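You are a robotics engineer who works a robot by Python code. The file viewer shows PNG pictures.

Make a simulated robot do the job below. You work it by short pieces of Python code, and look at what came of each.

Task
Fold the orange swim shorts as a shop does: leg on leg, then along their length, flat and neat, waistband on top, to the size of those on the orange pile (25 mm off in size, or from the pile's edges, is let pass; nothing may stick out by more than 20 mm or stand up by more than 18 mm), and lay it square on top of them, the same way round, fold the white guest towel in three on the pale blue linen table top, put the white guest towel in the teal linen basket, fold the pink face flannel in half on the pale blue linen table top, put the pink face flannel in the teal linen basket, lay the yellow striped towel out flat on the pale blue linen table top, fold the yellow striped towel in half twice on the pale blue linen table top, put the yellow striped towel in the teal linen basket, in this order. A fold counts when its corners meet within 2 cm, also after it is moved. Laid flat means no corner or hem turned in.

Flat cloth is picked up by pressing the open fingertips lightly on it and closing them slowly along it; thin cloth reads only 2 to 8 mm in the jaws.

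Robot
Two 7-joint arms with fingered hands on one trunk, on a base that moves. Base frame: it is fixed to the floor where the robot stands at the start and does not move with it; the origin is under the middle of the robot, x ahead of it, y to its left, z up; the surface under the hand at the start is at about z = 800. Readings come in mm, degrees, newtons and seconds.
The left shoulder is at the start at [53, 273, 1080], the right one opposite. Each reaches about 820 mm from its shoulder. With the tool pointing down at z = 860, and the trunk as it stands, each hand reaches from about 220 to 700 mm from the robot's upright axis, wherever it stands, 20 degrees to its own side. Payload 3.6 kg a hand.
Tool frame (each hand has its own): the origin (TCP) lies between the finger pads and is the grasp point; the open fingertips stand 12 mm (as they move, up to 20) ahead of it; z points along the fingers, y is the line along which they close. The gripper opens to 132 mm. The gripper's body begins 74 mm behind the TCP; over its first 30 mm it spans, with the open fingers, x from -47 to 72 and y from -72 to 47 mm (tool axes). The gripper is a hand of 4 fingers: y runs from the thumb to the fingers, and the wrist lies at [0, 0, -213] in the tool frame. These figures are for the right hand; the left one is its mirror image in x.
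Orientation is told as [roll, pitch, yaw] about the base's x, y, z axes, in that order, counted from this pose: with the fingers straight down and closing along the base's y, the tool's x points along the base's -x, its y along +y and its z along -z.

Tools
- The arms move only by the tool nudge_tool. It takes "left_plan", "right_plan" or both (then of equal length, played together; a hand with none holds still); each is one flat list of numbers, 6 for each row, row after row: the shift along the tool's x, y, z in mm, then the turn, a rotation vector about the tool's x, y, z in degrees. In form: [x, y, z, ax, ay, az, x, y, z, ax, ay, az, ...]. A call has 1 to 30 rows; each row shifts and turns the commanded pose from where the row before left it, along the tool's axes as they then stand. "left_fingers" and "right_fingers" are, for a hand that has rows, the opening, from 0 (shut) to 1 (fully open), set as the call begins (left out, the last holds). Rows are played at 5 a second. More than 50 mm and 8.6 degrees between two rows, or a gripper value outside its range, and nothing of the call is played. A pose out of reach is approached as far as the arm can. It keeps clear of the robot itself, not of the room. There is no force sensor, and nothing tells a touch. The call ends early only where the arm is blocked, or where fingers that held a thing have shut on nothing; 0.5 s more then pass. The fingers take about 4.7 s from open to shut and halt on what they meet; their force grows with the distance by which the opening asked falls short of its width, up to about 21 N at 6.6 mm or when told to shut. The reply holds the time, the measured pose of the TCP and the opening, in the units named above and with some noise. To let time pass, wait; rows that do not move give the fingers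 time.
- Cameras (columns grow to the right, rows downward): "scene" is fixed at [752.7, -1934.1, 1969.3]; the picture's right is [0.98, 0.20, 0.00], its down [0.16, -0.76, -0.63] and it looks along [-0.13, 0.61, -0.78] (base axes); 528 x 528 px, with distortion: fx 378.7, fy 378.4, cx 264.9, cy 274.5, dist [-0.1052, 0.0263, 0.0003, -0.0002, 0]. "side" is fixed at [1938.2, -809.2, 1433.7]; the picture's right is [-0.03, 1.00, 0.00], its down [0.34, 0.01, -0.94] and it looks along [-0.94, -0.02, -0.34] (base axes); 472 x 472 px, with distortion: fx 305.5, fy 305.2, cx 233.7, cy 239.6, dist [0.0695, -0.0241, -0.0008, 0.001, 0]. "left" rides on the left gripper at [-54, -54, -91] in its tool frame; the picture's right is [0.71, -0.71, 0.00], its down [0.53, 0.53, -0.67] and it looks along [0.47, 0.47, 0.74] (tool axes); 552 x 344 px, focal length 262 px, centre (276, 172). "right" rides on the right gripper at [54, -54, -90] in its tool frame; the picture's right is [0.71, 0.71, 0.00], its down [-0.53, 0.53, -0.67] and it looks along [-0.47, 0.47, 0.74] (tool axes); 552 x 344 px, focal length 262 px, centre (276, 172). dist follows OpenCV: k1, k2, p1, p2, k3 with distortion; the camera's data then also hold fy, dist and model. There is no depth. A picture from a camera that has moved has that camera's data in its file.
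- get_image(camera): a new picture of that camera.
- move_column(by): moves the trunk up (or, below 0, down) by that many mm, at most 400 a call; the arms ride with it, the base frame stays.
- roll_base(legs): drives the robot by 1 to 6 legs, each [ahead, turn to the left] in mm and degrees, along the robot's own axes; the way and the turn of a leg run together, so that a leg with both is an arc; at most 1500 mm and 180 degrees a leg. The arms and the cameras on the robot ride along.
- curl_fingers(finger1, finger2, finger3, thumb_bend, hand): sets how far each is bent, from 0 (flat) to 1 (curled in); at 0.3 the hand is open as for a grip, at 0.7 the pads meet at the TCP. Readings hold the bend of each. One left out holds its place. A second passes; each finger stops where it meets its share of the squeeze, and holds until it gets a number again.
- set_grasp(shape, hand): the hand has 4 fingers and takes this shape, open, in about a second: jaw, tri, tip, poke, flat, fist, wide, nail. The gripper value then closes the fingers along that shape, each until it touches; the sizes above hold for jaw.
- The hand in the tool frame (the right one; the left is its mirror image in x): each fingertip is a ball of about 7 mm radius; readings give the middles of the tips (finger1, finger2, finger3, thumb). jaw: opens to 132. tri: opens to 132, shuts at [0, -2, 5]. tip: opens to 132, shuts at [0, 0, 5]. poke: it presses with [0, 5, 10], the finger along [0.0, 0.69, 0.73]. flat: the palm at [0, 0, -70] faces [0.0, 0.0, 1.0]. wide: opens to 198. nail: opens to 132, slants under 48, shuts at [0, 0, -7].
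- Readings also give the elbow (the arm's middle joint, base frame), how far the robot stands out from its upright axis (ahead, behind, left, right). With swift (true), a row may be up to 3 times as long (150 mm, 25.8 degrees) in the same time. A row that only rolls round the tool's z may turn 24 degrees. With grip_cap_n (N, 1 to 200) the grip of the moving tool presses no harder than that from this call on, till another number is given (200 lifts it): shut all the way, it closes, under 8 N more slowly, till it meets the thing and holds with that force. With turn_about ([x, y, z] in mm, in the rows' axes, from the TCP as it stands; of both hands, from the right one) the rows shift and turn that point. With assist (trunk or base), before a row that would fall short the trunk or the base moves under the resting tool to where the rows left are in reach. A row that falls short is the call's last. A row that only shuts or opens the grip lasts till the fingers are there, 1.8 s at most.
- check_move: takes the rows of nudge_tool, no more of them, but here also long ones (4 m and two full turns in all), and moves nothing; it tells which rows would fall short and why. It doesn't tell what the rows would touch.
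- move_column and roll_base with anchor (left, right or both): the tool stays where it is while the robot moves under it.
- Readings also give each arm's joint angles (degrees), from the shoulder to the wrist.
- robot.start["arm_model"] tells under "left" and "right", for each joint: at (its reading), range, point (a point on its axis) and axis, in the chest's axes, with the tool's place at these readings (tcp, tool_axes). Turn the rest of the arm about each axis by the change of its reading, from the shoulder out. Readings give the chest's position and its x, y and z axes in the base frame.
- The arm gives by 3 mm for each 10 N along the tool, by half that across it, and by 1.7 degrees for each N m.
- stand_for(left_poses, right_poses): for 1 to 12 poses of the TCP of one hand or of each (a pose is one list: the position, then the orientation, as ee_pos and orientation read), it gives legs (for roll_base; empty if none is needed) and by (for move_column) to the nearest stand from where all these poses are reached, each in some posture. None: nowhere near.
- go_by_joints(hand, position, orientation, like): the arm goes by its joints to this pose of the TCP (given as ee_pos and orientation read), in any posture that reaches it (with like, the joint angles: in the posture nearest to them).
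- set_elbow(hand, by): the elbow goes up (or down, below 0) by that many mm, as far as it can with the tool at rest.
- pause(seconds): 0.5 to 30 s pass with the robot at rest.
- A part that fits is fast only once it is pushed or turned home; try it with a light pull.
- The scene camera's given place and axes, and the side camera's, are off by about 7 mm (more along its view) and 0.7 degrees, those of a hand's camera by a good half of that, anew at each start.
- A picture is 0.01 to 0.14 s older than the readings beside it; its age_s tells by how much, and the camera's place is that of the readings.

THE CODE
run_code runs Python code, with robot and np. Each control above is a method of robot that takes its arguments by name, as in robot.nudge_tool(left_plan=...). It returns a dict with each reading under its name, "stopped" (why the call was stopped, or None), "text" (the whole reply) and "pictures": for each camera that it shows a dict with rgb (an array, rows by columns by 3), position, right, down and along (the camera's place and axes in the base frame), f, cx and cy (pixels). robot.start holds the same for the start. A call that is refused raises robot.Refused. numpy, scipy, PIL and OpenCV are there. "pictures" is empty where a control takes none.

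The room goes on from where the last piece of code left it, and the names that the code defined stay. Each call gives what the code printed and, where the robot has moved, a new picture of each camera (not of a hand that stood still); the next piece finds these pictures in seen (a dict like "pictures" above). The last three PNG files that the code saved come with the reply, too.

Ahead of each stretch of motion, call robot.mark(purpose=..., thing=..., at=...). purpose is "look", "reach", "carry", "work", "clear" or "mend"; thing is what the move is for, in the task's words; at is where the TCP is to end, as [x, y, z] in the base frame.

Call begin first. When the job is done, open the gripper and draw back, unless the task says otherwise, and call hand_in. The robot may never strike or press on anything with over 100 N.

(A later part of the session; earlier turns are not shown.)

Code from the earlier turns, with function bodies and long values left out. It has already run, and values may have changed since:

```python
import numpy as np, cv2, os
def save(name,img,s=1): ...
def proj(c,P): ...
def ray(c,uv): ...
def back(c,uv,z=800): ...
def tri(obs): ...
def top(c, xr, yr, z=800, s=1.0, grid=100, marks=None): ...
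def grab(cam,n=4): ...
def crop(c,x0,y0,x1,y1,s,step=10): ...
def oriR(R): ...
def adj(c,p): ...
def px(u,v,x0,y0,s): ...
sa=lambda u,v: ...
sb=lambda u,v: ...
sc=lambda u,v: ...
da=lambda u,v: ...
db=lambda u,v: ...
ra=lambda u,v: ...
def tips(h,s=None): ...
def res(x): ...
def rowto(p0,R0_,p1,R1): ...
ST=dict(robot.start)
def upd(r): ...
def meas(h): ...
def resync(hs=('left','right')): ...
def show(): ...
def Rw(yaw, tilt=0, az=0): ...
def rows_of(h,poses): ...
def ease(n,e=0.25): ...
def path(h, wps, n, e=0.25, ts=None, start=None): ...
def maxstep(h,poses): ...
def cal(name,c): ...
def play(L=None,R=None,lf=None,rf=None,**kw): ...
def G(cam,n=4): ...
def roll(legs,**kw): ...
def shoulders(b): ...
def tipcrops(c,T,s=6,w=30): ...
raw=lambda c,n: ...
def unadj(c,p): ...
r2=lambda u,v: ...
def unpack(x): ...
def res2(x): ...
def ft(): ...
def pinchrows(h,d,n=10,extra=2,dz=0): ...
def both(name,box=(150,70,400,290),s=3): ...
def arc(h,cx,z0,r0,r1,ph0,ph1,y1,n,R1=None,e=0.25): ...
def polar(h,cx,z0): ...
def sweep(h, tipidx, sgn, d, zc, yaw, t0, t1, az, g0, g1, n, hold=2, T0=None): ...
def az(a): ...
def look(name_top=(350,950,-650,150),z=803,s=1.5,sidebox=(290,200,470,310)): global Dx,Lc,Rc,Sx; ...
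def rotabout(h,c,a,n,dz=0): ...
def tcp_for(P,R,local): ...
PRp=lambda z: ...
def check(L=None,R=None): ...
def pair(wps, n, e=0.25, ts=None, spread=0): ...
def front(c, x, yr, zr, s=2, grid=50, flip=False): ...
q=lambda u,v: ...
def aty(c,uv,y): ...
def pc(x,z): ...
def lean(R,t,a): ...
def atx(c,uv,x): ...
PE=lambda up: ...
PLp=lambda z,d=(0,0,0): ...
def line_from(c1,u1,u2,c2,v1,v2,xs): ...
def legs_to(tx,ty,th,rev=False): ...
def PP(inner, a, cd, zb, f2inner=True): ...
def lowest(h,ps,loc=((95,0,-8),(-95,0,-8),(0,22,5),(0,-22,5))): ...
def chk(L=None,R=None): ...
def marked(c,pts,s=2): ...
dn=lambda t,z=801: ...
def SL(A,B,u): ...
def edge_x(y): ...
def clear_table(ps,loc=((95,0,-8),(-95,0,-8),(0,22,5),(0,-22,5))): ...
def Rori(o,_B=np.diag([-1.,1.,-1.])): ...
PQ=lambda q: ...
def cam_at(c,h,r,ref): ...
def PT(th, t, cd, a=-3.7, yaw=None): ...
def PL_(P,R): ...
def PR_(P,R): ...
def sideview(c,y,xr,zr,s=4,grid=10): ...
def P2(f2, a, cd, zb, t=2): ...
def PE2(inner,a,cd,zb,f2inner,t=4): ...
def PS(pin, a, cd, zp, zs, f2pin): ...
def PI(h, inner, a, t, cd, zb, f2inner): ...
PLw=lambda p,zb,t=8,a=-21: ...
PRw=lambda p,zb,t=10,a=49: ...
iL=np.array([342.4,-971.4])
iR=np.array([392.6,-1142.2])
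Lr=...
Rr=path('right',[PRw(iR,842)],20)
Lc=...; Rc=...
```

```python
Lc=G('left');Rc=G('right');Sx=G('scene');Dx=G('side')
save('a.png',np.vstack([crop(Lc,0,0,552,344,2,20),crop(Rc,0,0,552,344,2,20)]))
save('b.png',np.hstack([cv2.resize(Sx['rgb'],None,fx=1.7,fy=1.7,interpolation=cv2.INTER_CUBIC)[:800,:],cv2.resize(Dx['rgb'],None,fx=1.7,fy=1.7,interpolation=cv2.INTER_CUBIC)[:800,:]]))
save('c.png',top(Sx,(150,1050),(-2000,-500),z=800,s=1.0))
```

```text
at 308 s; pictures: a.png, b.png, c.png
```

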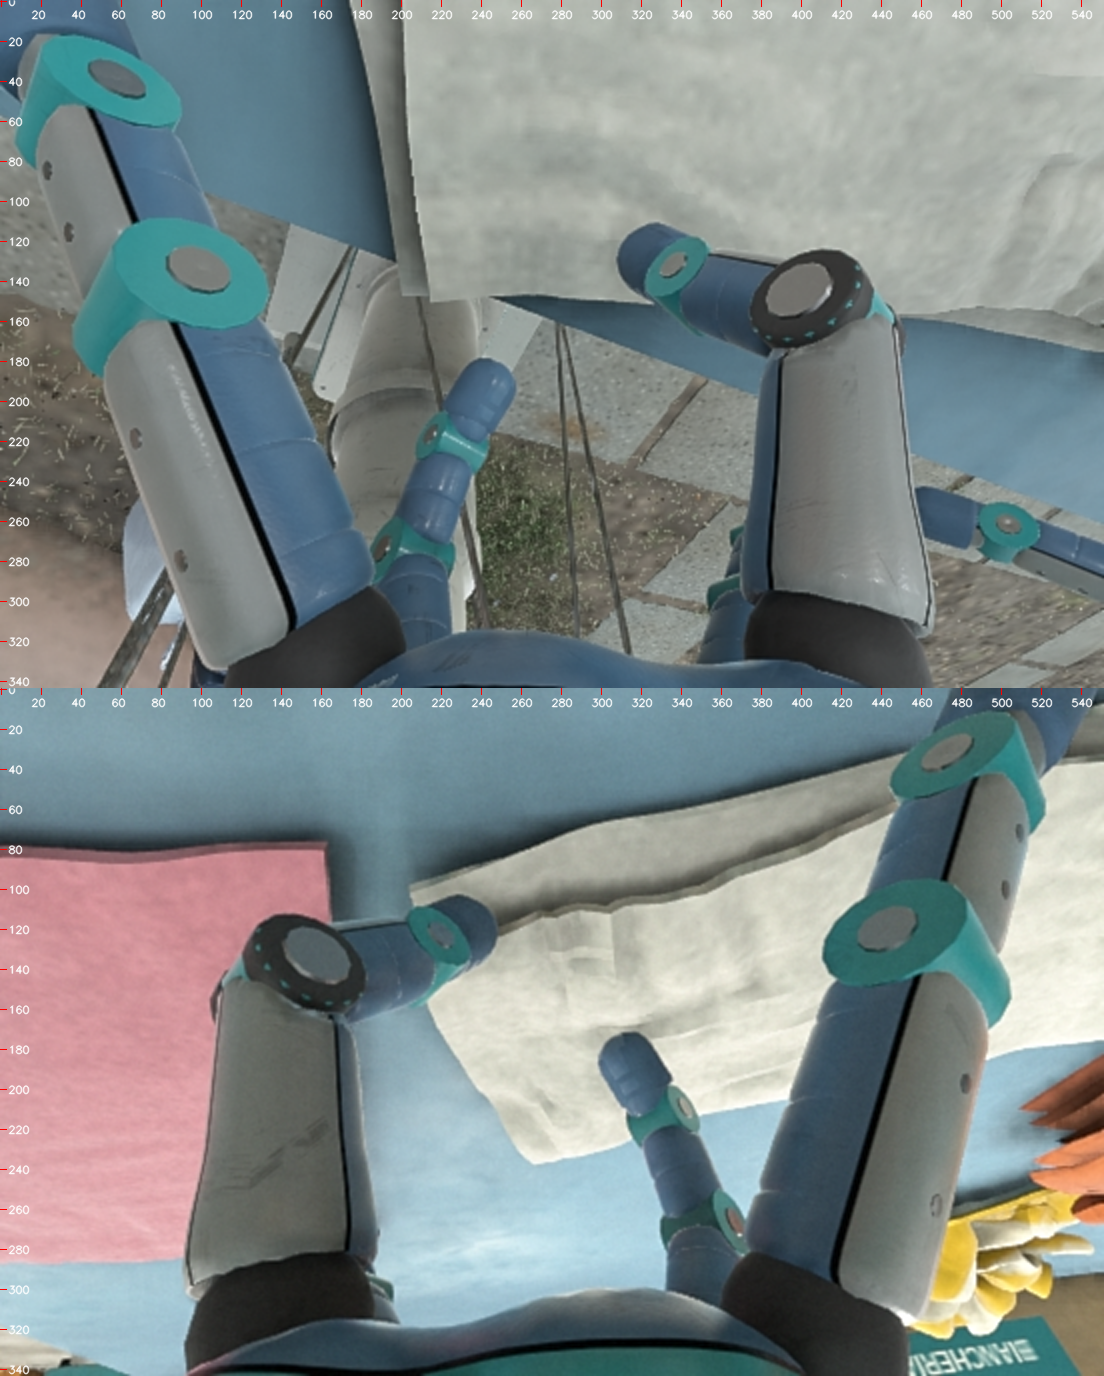

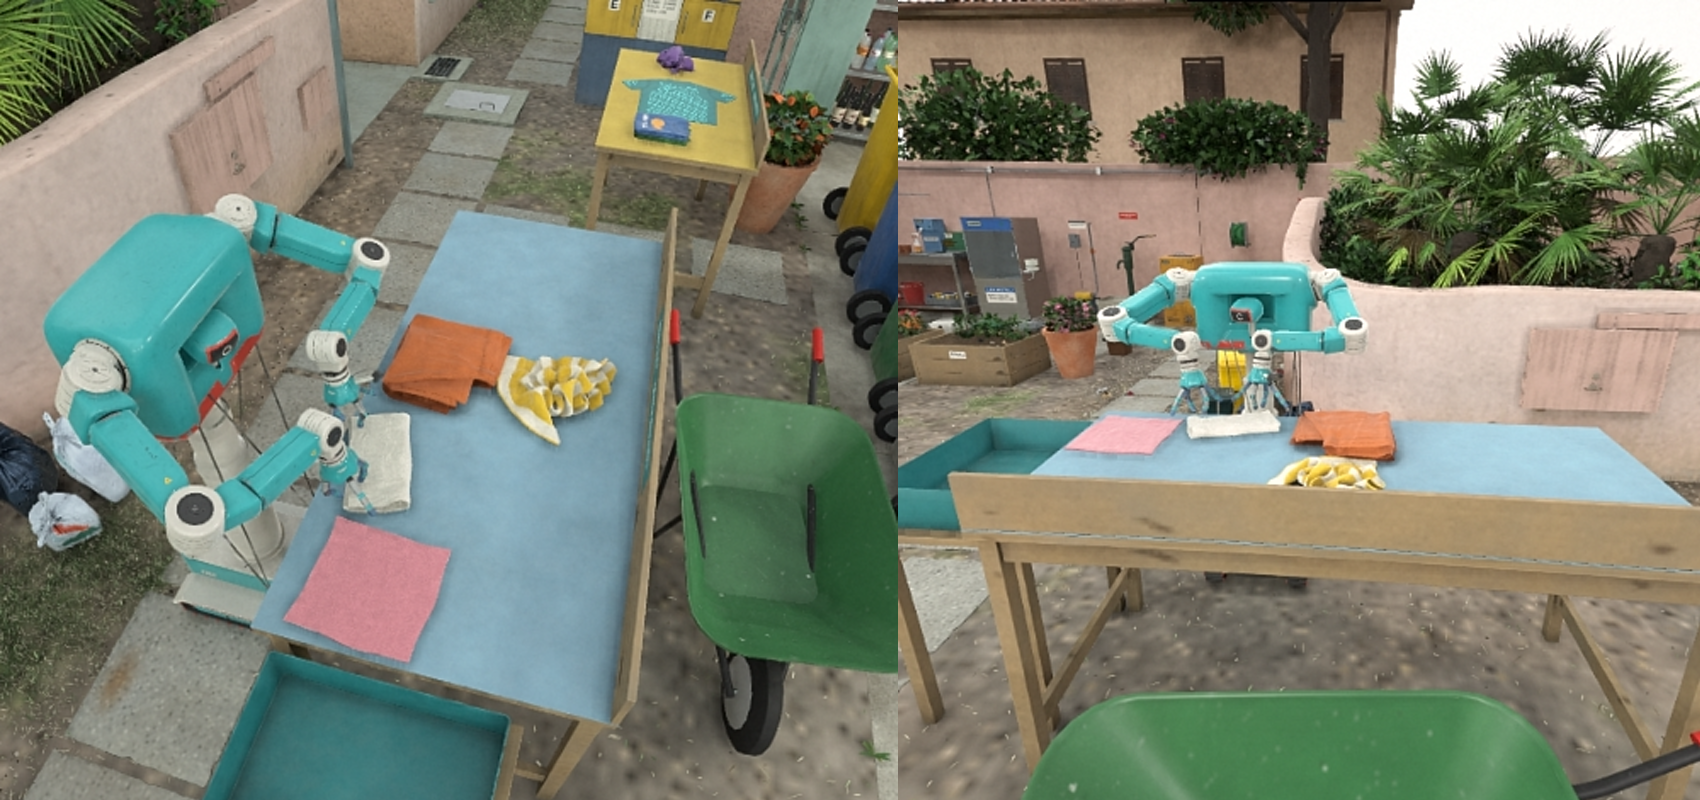

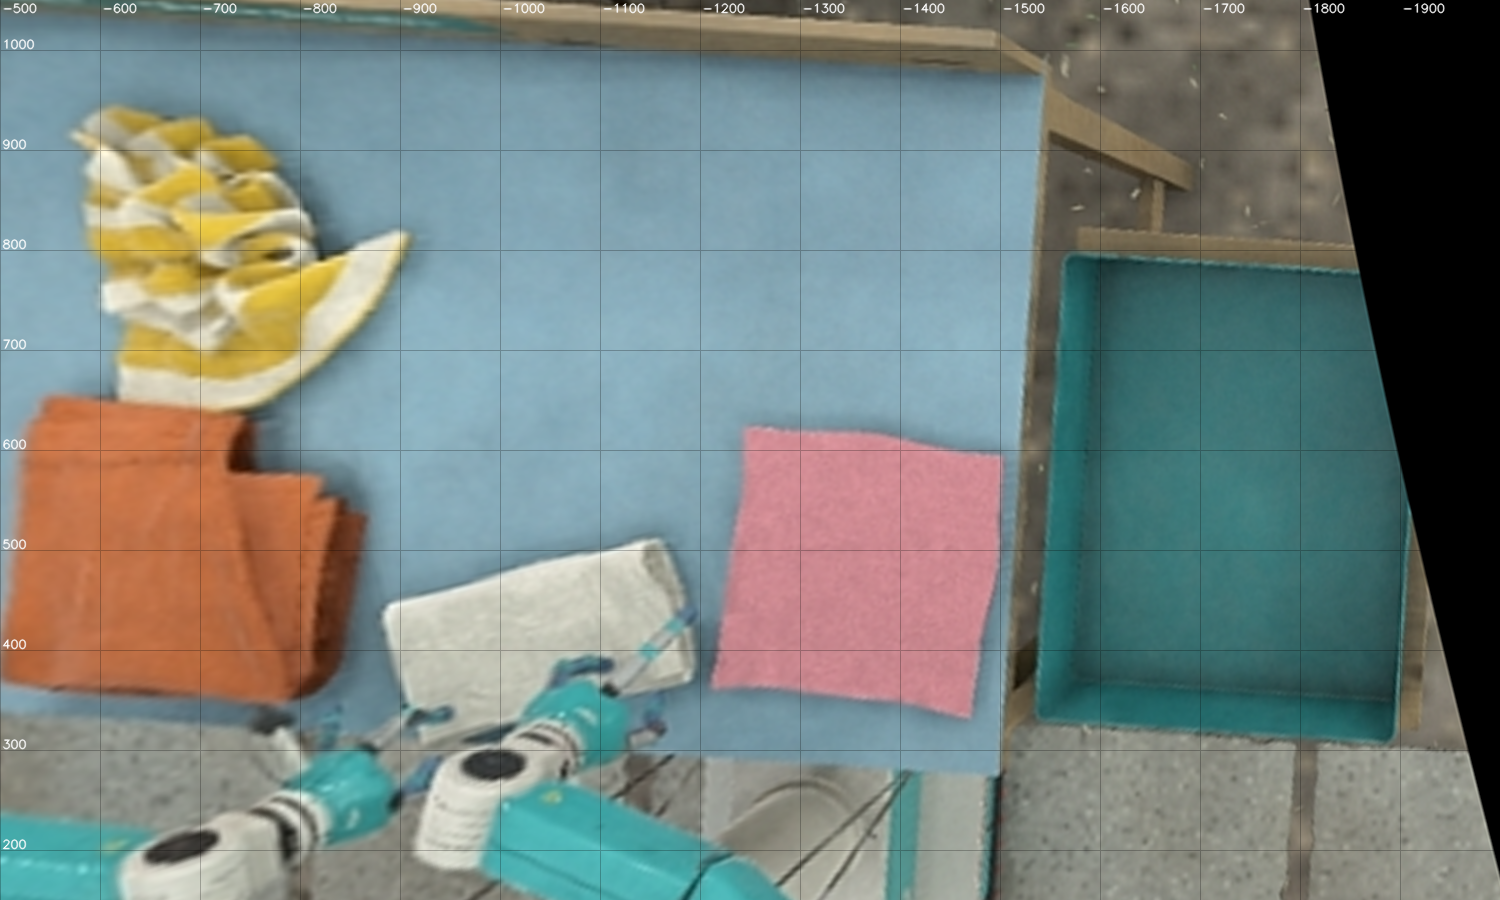

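```python
iR=np.array([388.,-1143.5])
def fingermarks(p,R,cd=54):
    return [p+R@np.array(l,float) for l in ((0,cd/2,5),(0,-cd/2,5),(95,0,-8),(-95,0,-8))]
mL=fingermarks(*PLw(iL,805,10));mR=fingermarks(*PRw(iR,805,10))
print(np.round(mL,0),np.round(mR,0))
save('a.png',np.vstack([top(Lc,(240,460),(-1100,-840),z=810,s=3,grid=20,marks=mL),]))
save('b.png',top(Rc,(240,540),(-1280,-1000),z=810,s=3,grid=20,marks=mR))
```

```text
[[  293.  -952.   803.]
 [  342.  -971.   812.]
 [  281. -1050.   820.]
 [  350.  -872.   820.]] [[  388. -1144.   812.]
 [  353. -1184.   803.]
 [  297. -1103.   820.]
 [  441. -1228.   820.]]
at 308 s; pictures: a.png, b.png
```

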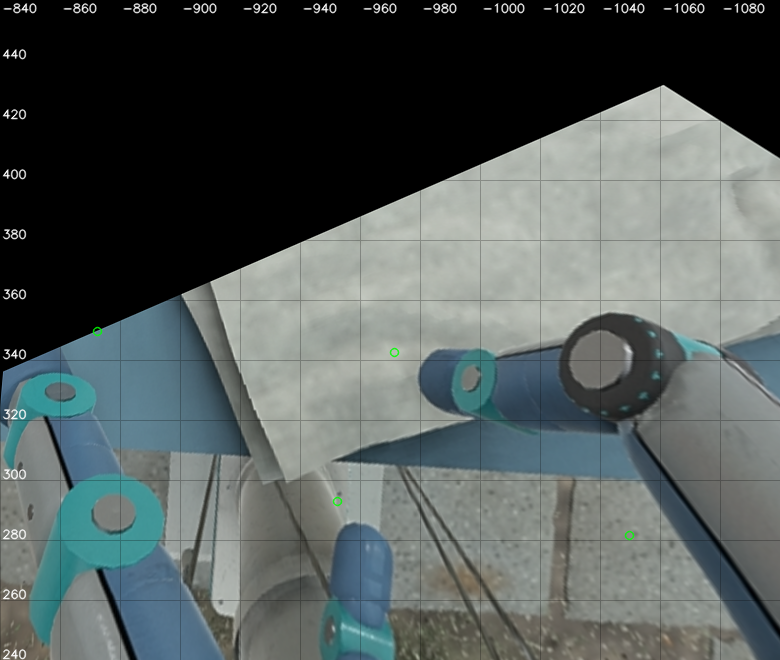

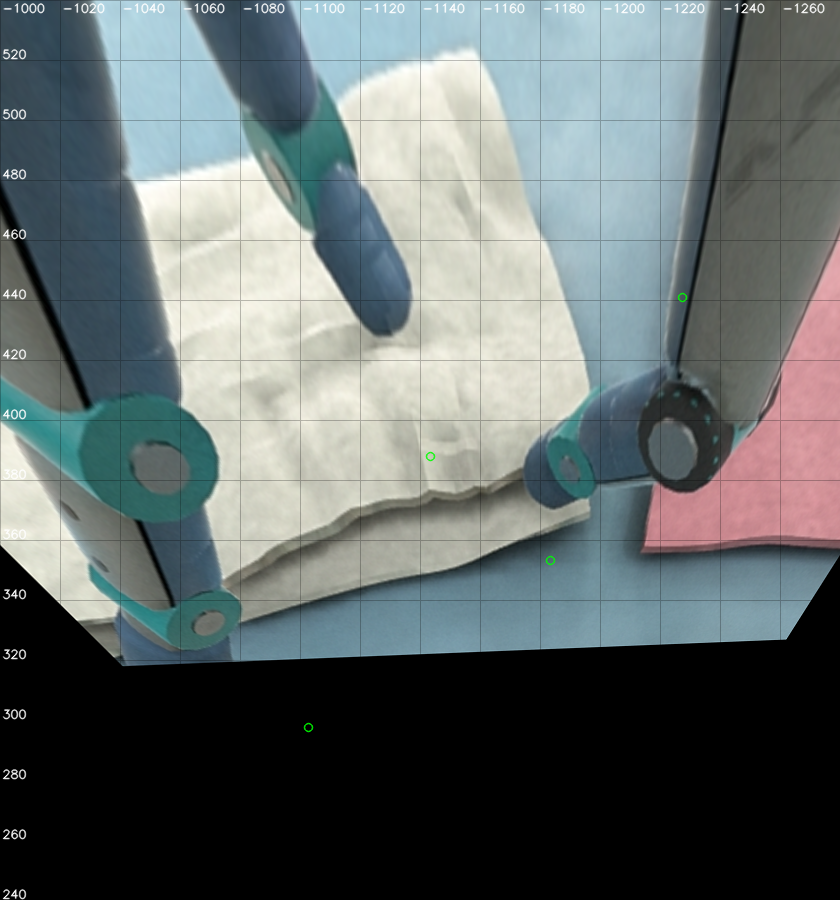

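```python
print('left edge',np.round(back(Lc,[(110,99),(190,128),(262,152),(370,192),(540,255)],797),1))
print('cam',Lc['position'],Rc['position'])
print(edge_x(-975),edge_x(-1152))
iL=np.array([345.5,-970.6]);iR=np.array([396.,-1141.])
CD=66
dI=np.linalg.norm(iL-iR);print(dI)
fL=np.array([313.,-975.]);fR=fL+dI*az(-93.7)[:2];print(fR)
def slide_rows(n=14):
    L=[];R=[];c0=(iL+iR)/2;c1=(fL+fR)/2
    a0=np.degrees(np.arctan2(*(iL-iR)[::-1]));a1=np.degrees(np.arctan2(*(fL-fR)[::-1]))
    for u in ease(n,0.25):
        u=min(1,u);c=c0+(c1-c0)*u;a=a0+(a1-a0)*u;pl=c+az(a)[:2]*dI/2;pr=c-az(a)[:2]*dI/2
        w=np.clip((u-0.55)/0.45,0,1)
        L.append(PI('left',pl,-21+(-39+21)*u,8+20*np.clip((u-0.3)/0.7,0,1),CD,805,False))
        R.append(PI('right',pr,49+(31-49)*u,5+23*w,CD,805,True))
    return L,R
L0=path('left',[PI('left',iL,-21,8,CD,805,False)],7);R0=path('right',[PI('right',iR,49,5,CD,805,True)],7)
L1,R1=slide_rows(16)
for p,q in zip(L1,R1):
    a=fingermarks(*p,CD);b=fingermarks(*q,CD)
    print('L out',np.round(a[0]),'side',np.round(a[3]),np.round(a[2]),'| R out',np.round(b[1]),'side',np.round(b[3]),np.round(b[2]))
check(L0+L1,R0+R1)
```

```text
left edge [[  303.9  -877.    797. ]
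 [  301.6  -919.2   797. ]
 [  300.6  -964.9   797. ]
 [  295.4 -1056.1   797. ]
 [  281.4 -1300.2   797. ]]
cam [ 375.06 -921.96  942.63] [  290.19 -1179.52   927.98]
306.2761427676894 294.97119599248595
177.7256593742164
[  301.53 -1152.36]
L out [ 284. -947.  803.] side [ 347. -870.  820.] [  278. -1046.   820.] | R out [  350. -1191.   806.] side [  442. -1230.   822.] [  300. -1104.   822.]
L out [ 283. -946.  803.] side [ 347. -870.  820.] [  275. -1045.   820.] | R out [  345. -1191.   806.] side [  437. -1231.   822.] [  296. -1103.   822.]
L out [ 281. -945.  803.] side [ 347. -870.  820.] [  272. -1044.   820.] | R out [  338. -1191.   806.] side [  429. -1233.   822.] [  291. -1103.   822.]
L out [ 279. -943.  803.] side [ 347. -870.  820.] [  267. -1042.   820.] | R out [  330. -1191.   806.] side [  420. -1235.   822.] [  285. -1102.   822.]
L out [ 277. -942.  803.] side [ 347. -870.  820.] [  263. -1041.   820.] | R out [  322. -1191.   806.] side [  411. -1237.   822.] [  279. -1100.   822.]
L out [ 276. -941.  801.] side [ 347. -871.  819.] [  259. -1039.   819.] | R out [  314. -1191.   806.] side [  402. -1239.   822.] [  273. -1099.   822.]
L out [ 275. -940.  799.] side [ 346. -871.  818.] [  255. -1038.   818.] | R out [  306. -1191.   806.] side [  393. -1241.   822.] [  268. -1098.   822.]
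L out [ 274. -939.  796.] side [ 346. -872.  817.] [  251. -1036.   817.] | R out [  299. -1190.   806.] side [  384. -1243.   822.] [  262. -1097.   822.]
L out [ 272. -939.  794.] side [ 346. -872.  816.] [  247. -1035.   816.] | R out [  291. -1190.   805.] side [  375. -1244.   821.] [  256. -1096.   821.]
L out [ 271. -938.  792.] side [ 346. -873.  814.] [  243. -1033.   814.] | R out [  283. -1189.   801.] side [  365. -1246.   819.] [  250. -1095.   819.]
L out [ 271. -938.  789.] side [ 346. -874.  813.] [  240. -1032.   813.] | R out [  276. -1188.   796.] side [  356. -1248.   817.] [  244. -1094.   817.]
L out [ 270. -938.  787.] side [ 346. -875.  812.] [  236. -1030.   812.] | R out [  270. -1187.   792.] side [  346. -1249.   815.] [  238. -1093.   815.]
L out [ 269. -938.  785.] side [ 345. -876.  810.] [  232. -1029.   810.] | R out [  263. -1185.   788.] side [  337. -1250.   812.] [  232. -1092.   812.]
L out [ 268. -938.  783.] side [ 345. -878.  809.] [  229. -1028.   809.] | R out [  258. -1184.   785.] side [  329. -1251.   810.] [  228. -1091.   810.]
L out [ 268. -938.  782.] side [ 345. -878.  808.] [  227. -1027.   808.] | R out [  254. -1183.   782.] side [  324. -1252.   809.] [  224. -1090.   809.]
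L out [ 268. -938.  781.] side [ 345. -879.  808.] [  226. -1027.   808.] | R out [  252. -1182.   781.] side [  320. -1252.   808.] [  222. -1089.   808.]
left n 23 max step 5.5 2.5
right n 23 max step 7.7 3.9
every row is in reach
at 308 s; pictures: scene, side
```

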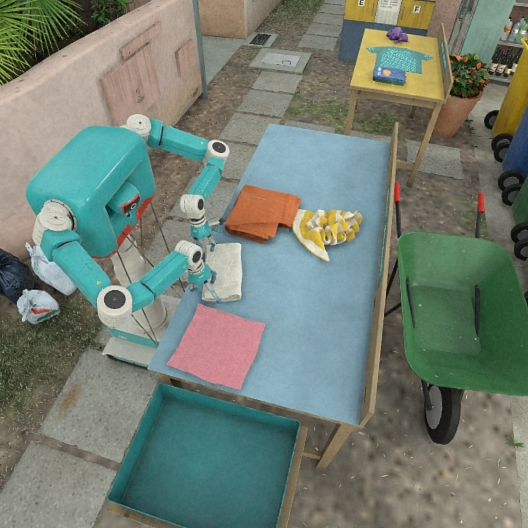

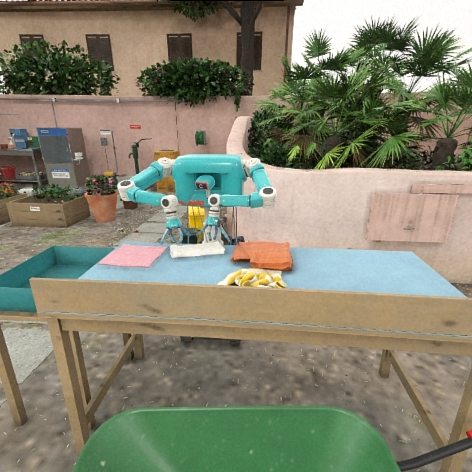

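```python
robot.mark(purpose='reach',thing='white guest towel',at=[float(v) for v in R0[-1][0]])
L0=path('left',[PI('left',iL,-21,7,CD,805,False)],7);R0=path('right',[PI('right',iR,49,5,CD,805,True)],7)
play(L0,R0,lf=52/132,rf=52/132);show()
print(np.round(tips('left',ST),1));print(np.round(tips('right',ST),1))
Lc=G('left');Rc=G('right')
save('a.png',np.vstack([crop(Lc,0,0,552,344,2,20),crop(Rc,0,0,552,344,2,20)]))
```

```text
left [316.5, -959.2, 814.8] [-7.4, 0.2, 69.0] err [ 2.15 -0.56  1.86] w 52.4 q [59.6, 30.4, -77.1, 109.5, 55.2, -83.9, -106.7] elb [284.0, -654.0, 1052.9]
right [376.3, -1166.1, 815.2] [5.3, 0.0, -40.9] err [2.15 0.04 1.1 ] w 51.5 q [61.2, 38.8, -73.7, 97.9, 66.9, -76.5, 18.0] elb [227.0, -1423.0, 1080.1]
t 309.6 base [-51.1, -994.0, -4.0] chest [-47.1, -1006.0, 1183.8] [-457.0, 219.0]
[[  349.8  -869.    822.8]
 [  287.3  -948.3   805.7]
 [  281.5 -1046.6   822.3]
 [  347.9  -971.4   814.7]]
[[  307.3 -1106.4   820. ]
 [  398.3 -1141.1   813.7]
 [  448.3 -1230.1   824.8]
 [  355.9 -1189.5   806.4]]
at 310 s; pictures: scene, right, left, side, a.png
```

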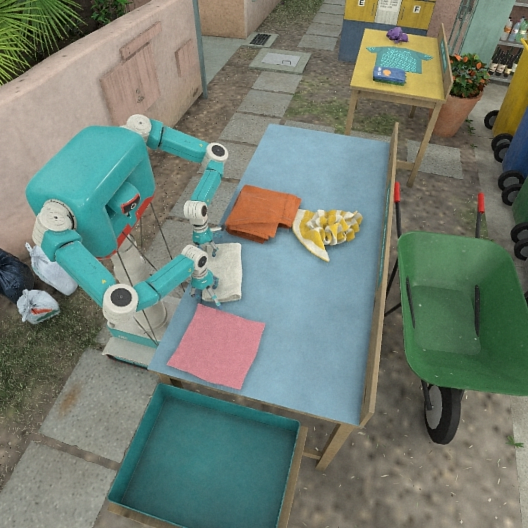

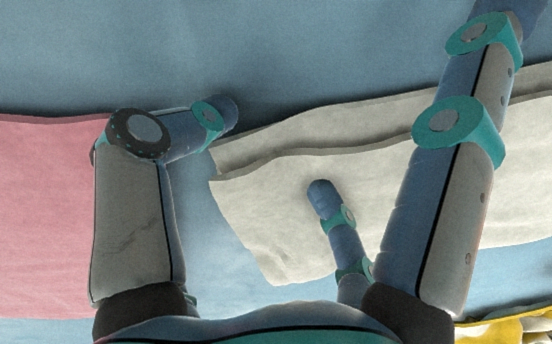

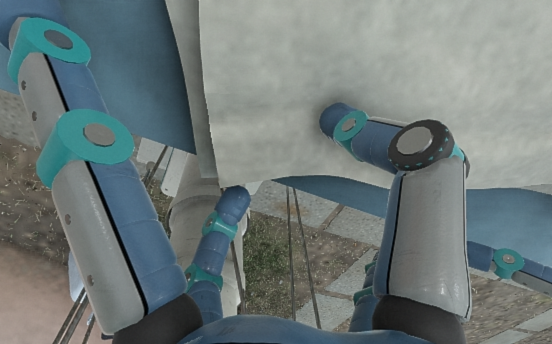

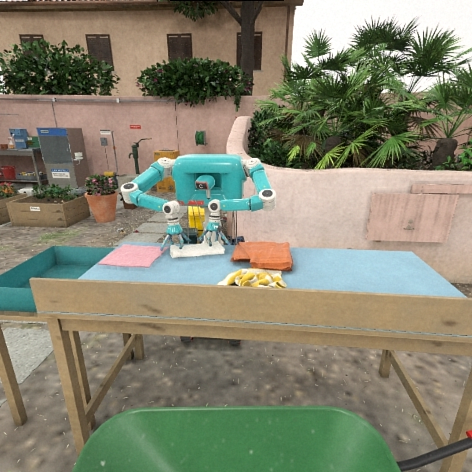

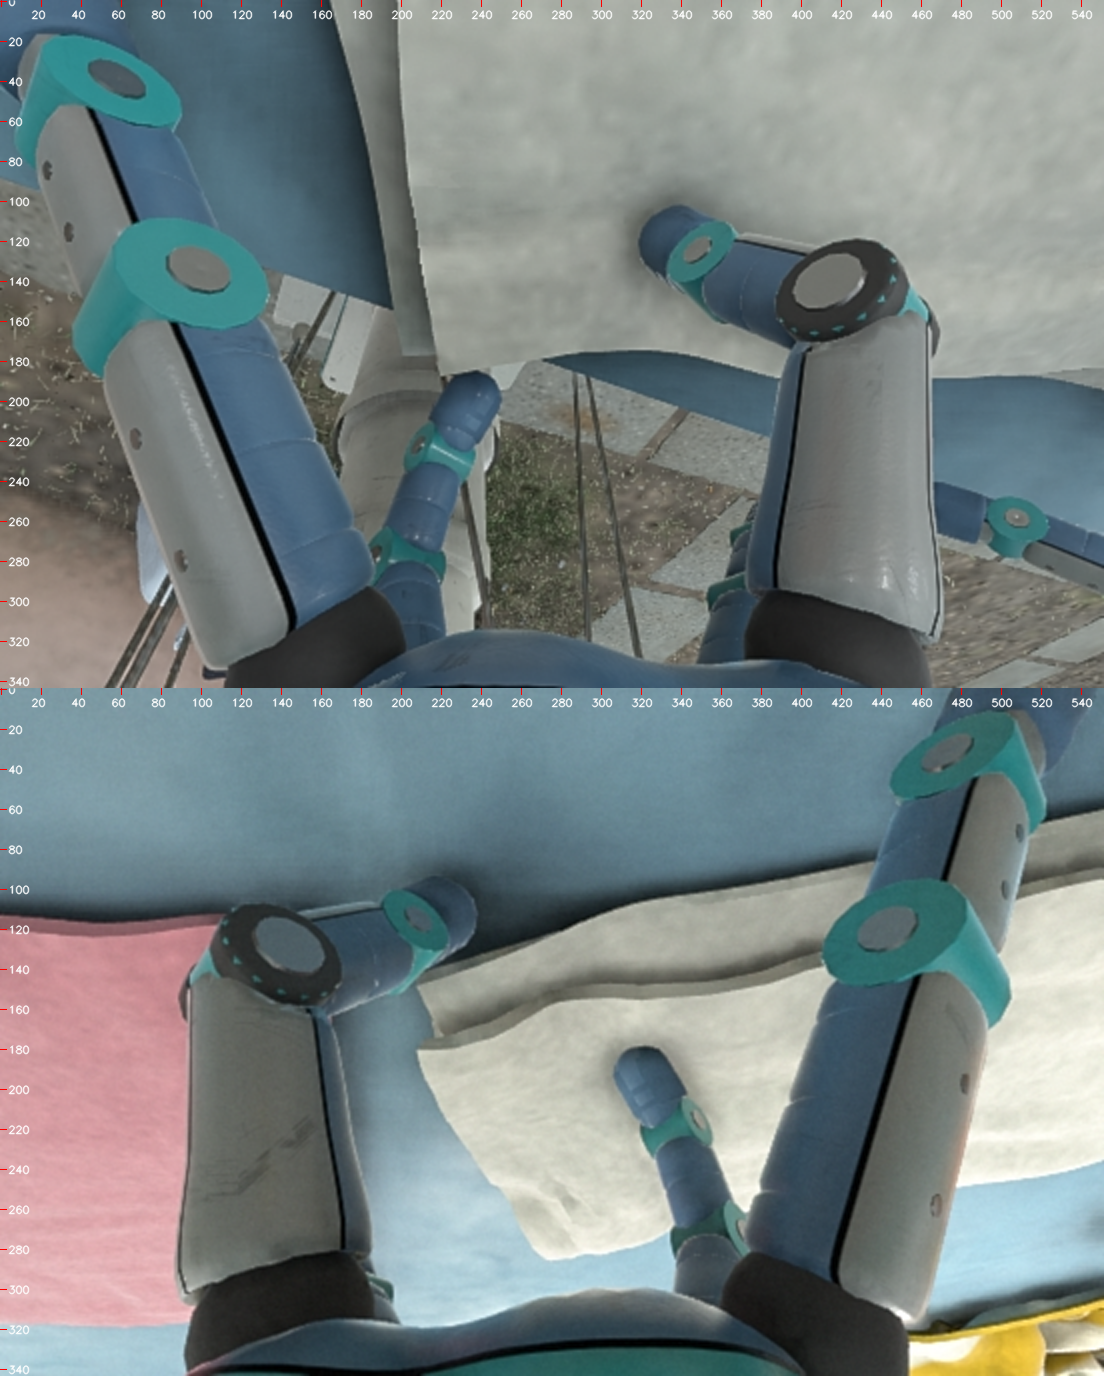

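```python
fL=np.array([311.,-975.]);fR=fL+dI*az(-93.9)[:2];print(fR)
def slide_rows(n=14):
    L=[];R=[];c0=(iL+iR)/2;c1=(fL+fR)/2
    a0=np.degrees(np.arctan2(*(iL-iR)[::-1]));a1=np.degrees(np.arctan2(*(fL-fR)[::-1]))
    us=list(np.minimum(1,ease(n,0.25)))+[1,1]
    for i,u in enumerate(us):
        c=c0+(c1-c0)*u;a=a0+(a1-a0)*u;pl=c+az(a)[:2]*dI/2;pr=c-az(a)[:2]*dI/2
        k=(i+1)/len(us)
        w=np.clip((k-0.56)/0.44,0,1);w=w*w*(3-2*w)*0.5+w*0.5
        wl=np.clip((k-0.15)/0.85,0,1)
        L.append(PI('left',pl,-21+(-39+21)*u,7+21*wl,CD,805,False))
        R.append(PI('right',pr,49+(31-49)*u,5+23*w,CD,805,True))
    return L,R
L1,R1=slide_rows(14)
for p,q in zip(L1,R1):
    a=fingermarks(*p,CD);b=fingermarks(*q,CD)
    print('L out',np.round(a[0]),'| R out',np.round(b[1]),'side',np.round(b[3]))
if check(L1,R1):
    robot.mark(purpose='reach',thing='white guest towel',at=[float(v) for v in R1[-1][0]])
    play(L1,R1);show()
    print(np.round(tips('left',ST),1));print(np.round(tips('right',ST),1))
    Lc=G('left');Rc=G('right')
    save('a.png',np.vstack([crop(Lc,0,0,552,344,2,20),crop(Rc,0,0,552,344,2,20)]))
```

```text
[  298.91 -1152.31]
L out [ 283. -946.  804.] | R out [  349. -1191.   806.] side [  441. -1230.   822.]
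L out [ 282. -945.  804.] | R out [  343. -1191.   806.] side [  434. -1232.   822.]
L out [ 280. -944.  803.] | R out [  334. -1191.   806.] side [  424. -1234.   822.]
L out [ 278. -943.  801.] | R out [  325. -1191.   806.] side [  414. -1237.   822.]
L out [ 276. -941.  799.] | R out [  316. -1191.   806.] side [  404. -1239.   822.]
L out [ 274. -940.  798.] | R out [  306. -1191.   806.] side [  393. -1241.   822.]
L out [ 273. -939.  796.] | R out [  297. -1190.   806.] side [  383. -1243.   822.]
L out [ 271. -939.  794.] | R out [  288. -1190.   806.] side [  372. -1244.   822.]
L out [ 270. -938.  792.] | R out [  279. -1189.   806.] side [  362. -1246.   822.]
L out [ 268. -937.  791.] | R out [  270. -1189.   804.] side [  351. -1248.   821.]
L out [ 267. -937.  789.] | R out [  262. -1187.   800.] side [  340. -1249.   819.]
L out [ 265. -937.  787.] | R out [  254. -1186.   795.] side [  329. -1251.   816.]
L out [ 265. -937.  786.] | R out [  249. -1185.   791.] side [  322. -1252.   814.]
L out [ 264. -937.  784.] | R out [  247. -1184.   787.] side [  317. -1252.   811.]
L out [ 265. -938.  783.] | R out [  248. -1183.   783.] side [  318. -1252.   809.]
L out [ 266. -938.  781.] | R out [  249. -1182.   781.] side [  318. -1252.   808.]
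left n 16 max step 2.8 2.1
right n 16 max step 8.8 4.2
every row is in reach
left [289.2, -956.0, 803.1] [-28.3, -0.1, 51.2] err [ 2.67 -0.81  2.18] w 52.2 q [53.1, 38.0, -86.9, 125.1, 24.5, -72.7, -109.2] elb [256.9, -605.0, 1036.0]
right [273.6, -1168.7, 802.5] [28.0, -0.2, -58.9] err [ 1.68 -0.17  1.58] w 51.4 q [40.5, 50.4, -76.1, 130.9, 24.8, -70.2, 57.3] elb [134.1, -1494.0, 1029.1]
t 313.3 base [-51.1, -994.0, -4.0] chest [-47.0, -1006.0, 1183.9] [-457.0, 219.0]
[[  346.2  -878.6   810.6]
 [  268.9  -940.    783.5]
 [  227.2 -1027.    809.2]
 [  313.7  -974.8   814.3]]
[[  224.8 -1091.5   806.6]
 [  300.5 -1152.8   813.9]
 [  319.2 -1253.6   811.3]
 [  252.  -1181.7   782.4]]
at 313 s; pictures: scene, right, left, side, a.png
```

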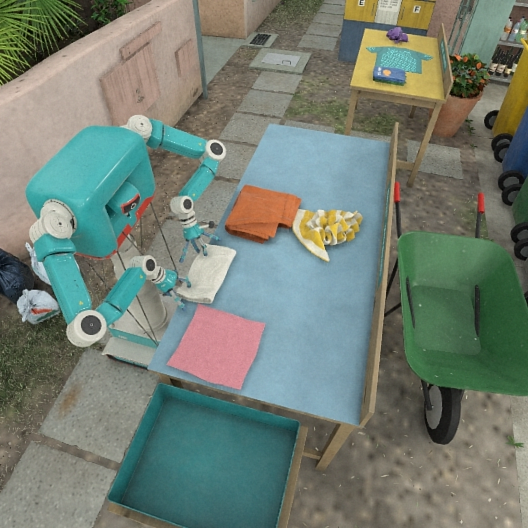

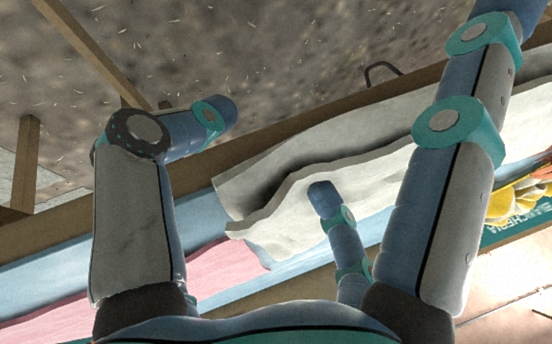

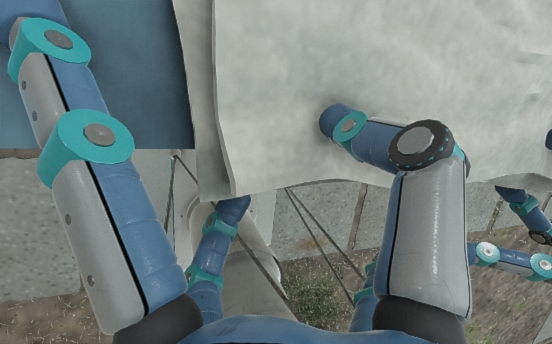

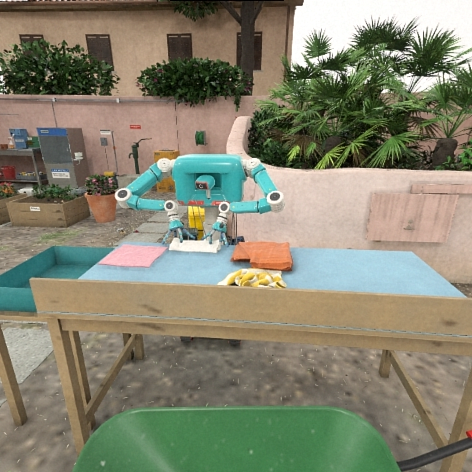

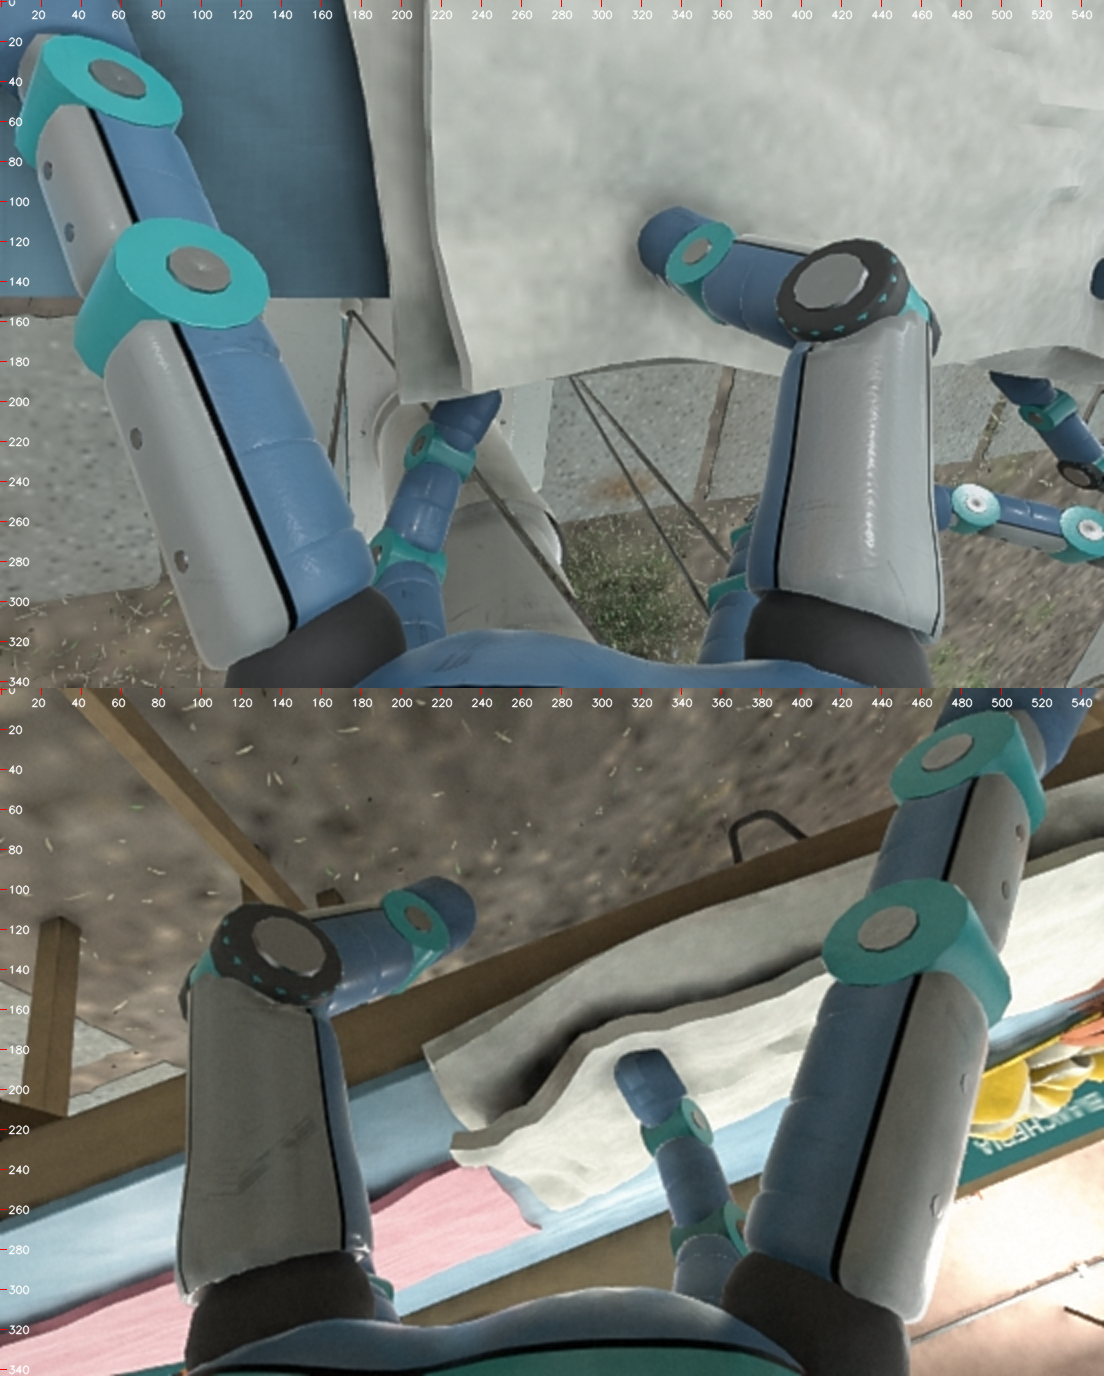

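```python
print('right frame edge',np.round(back(Rc,[(0,307),(93,266),(180,228),(222,211)],797),1))
print('left frame edge',np.round(back(Lc,[(20,148),(190,148)],797),1))
def closing_marks(h,c,zoom=4):
    T=tips(h,ST);a,b=T[1],T[3]
    im=crop(c,150,60,420,290,zoom,20)
    for u in np.linspace(0,1,12):
        q=proj(c,a+(b-a)*u);cv2.circle(im,(int((q[0]-150+.5)*zoom),int((q[1]-60+.5)*zoom)),3,(255,0,0),-1)
    return im
save('a.png',closing_marks('right',Rc));save('b.png',closing_marks('left',Lc))
Sx=G('scene');save('c.png',crop(Sx,150,220,260,320,9))
```

```text
right frame edge [[  328.4 -1374.6   797. ]
 [  321.1 -1301.1   797. ]
 [  315.3 -1238.4   797. ]
 [  314.6 -1210.6   797. ]]
left frame edge [[ 303.8 -863.3  797. ]
 [ 300.8 -918.3  797. ]]
at 313 s; pictures: a.png, b.png, c.png
```

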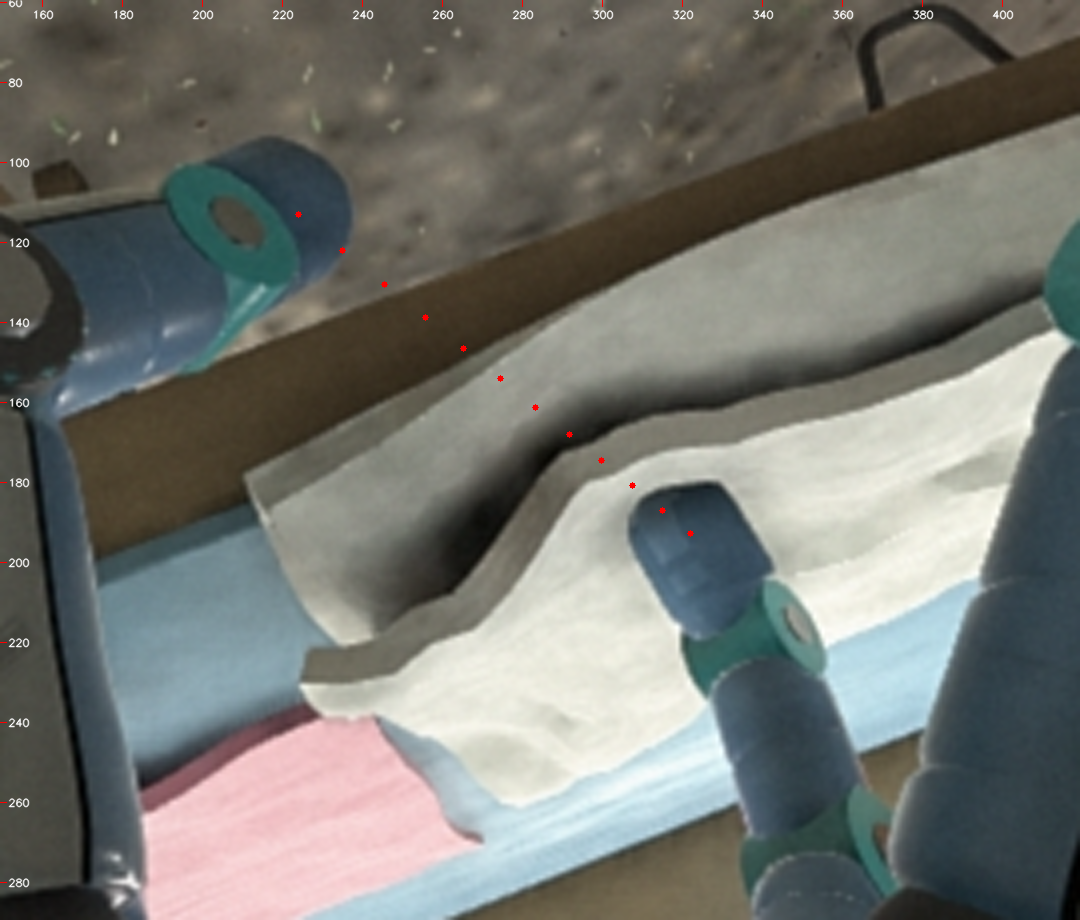

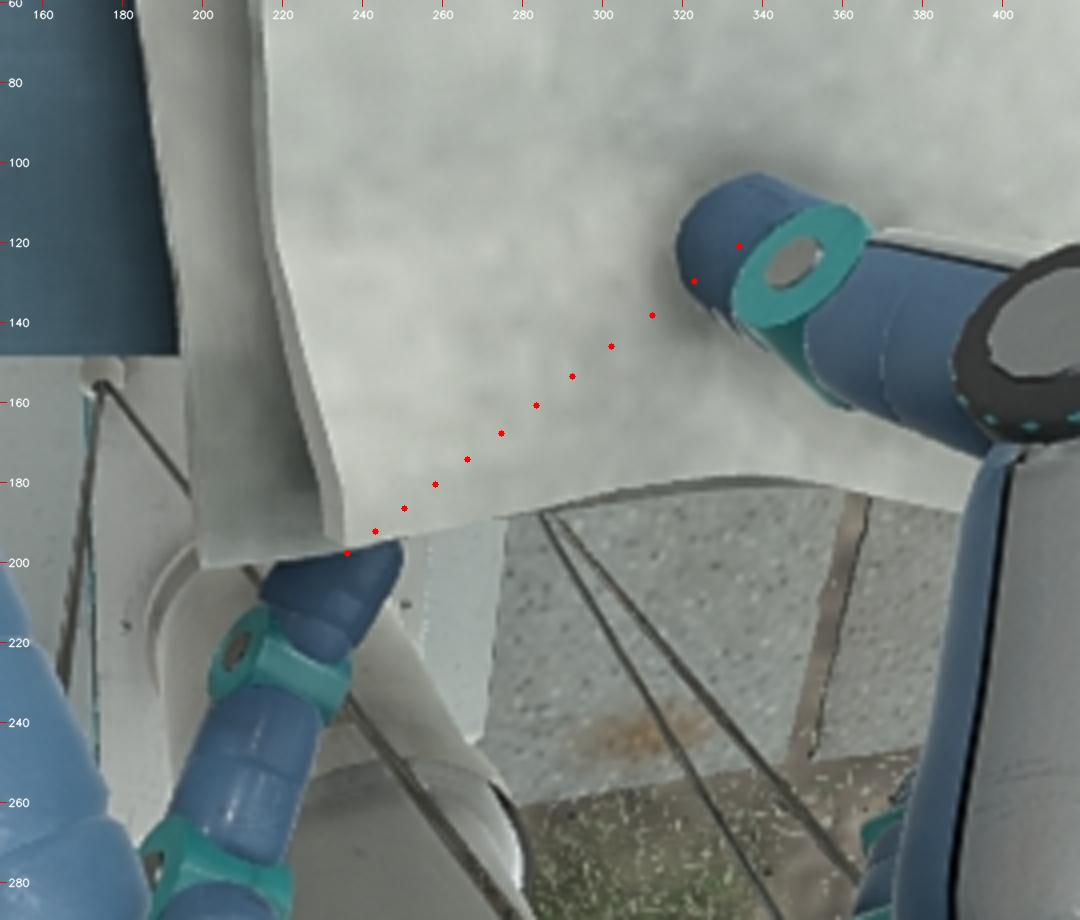

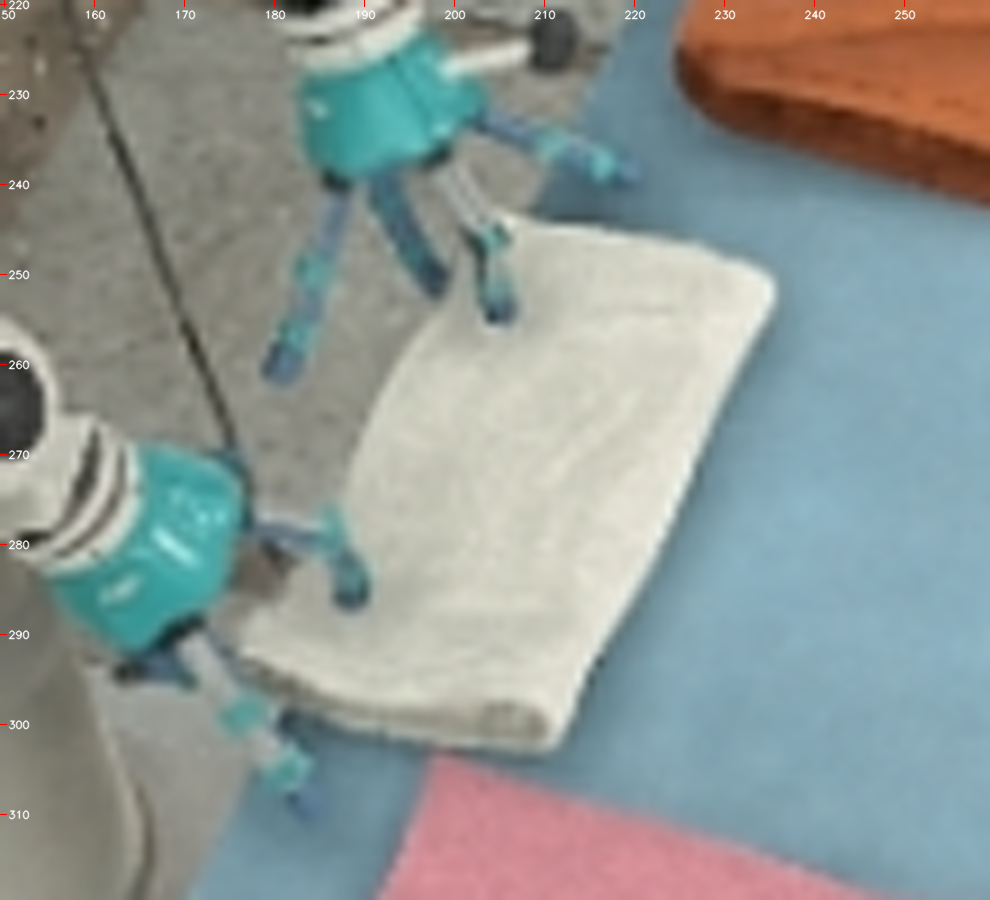

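```python
print('right frame edge',np.round(back(Rc,[(175,206),(213,192.5)],797),1))
def closerows(h,a,t,inner,cd0,cd1,n,extra,zb,f2,dz=0):
    out=[]
    for i in range(n+extra):
        u=min(1,(i+1)/n);cd=cd0+(cd1-cd0)*u
        out.append(PI(h,inner,a,t,cd,zb+dz*np.clip((u-0.7)/0.3,0,1),f2))
    return out
L2=closerows('left',-39,28,fL,CD,22,8,3,805,False,dz=3);R2=closerows('right',31,28,fR,CD,22,8,3,805,True,dz=3)
robot.mark(purpose='reach',thing='white guest towel',at=[float(v) for v in R2[-1][0]])
play(L2,R2,lf=0,rf=0);show()
print(np.round(tips('left',ST),1));print(np.round(tips('right',ST),1))
Lc=G('left');Rc=G('right')
save('a.png',np.vstack([crop(Lc,0,0,552,344,2,20),crop(Rc,0,0,552,344,2,20)]))
```

```text
right frame edge [[  285.3 -1224.8   797. ]
 [  287.  -1204.8   797. ]]
left [298.9, -966.2, 813.5] [-27.2, 0.1, 51.1] err [-2.73  1.21 -0.75] w 19.4 q [54.7, 36.6, -84.5, 123.3, 29.0, -73.3, -111.1] elb [264.1, -614.2, 1041.0]
right [290.3, -1158.6, 815.8] [28.0, -0.3, -58.9] err [ 1.73 -0.07  1.55] w 0.7 q [43.4, 48.7, -74.6, 129.2, 28.5, -71.2, 56.5] elb [149.0, -1485.1, 1034.0]
t 316.0 base [-51.1, -994.0, -4.0] chest [-47.7, -1005.7, 1184.5] [-457.0, 219.0]
[[  354.6  -893.9   818.2]
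 [  293.3  -962.    802. ]
 [  244.5 -1033.    815.5]
 [  314.1  -979.2   819.9]]
[[  240.3 -1079.9   821.4]
 [  300.8 -1152.2   814.2]
 [  335.9 -1239.7   822. ]
 [  285.7 -1162.6   805.7]]
at 317 s; pictures: scene, right, left, side, a.png
```

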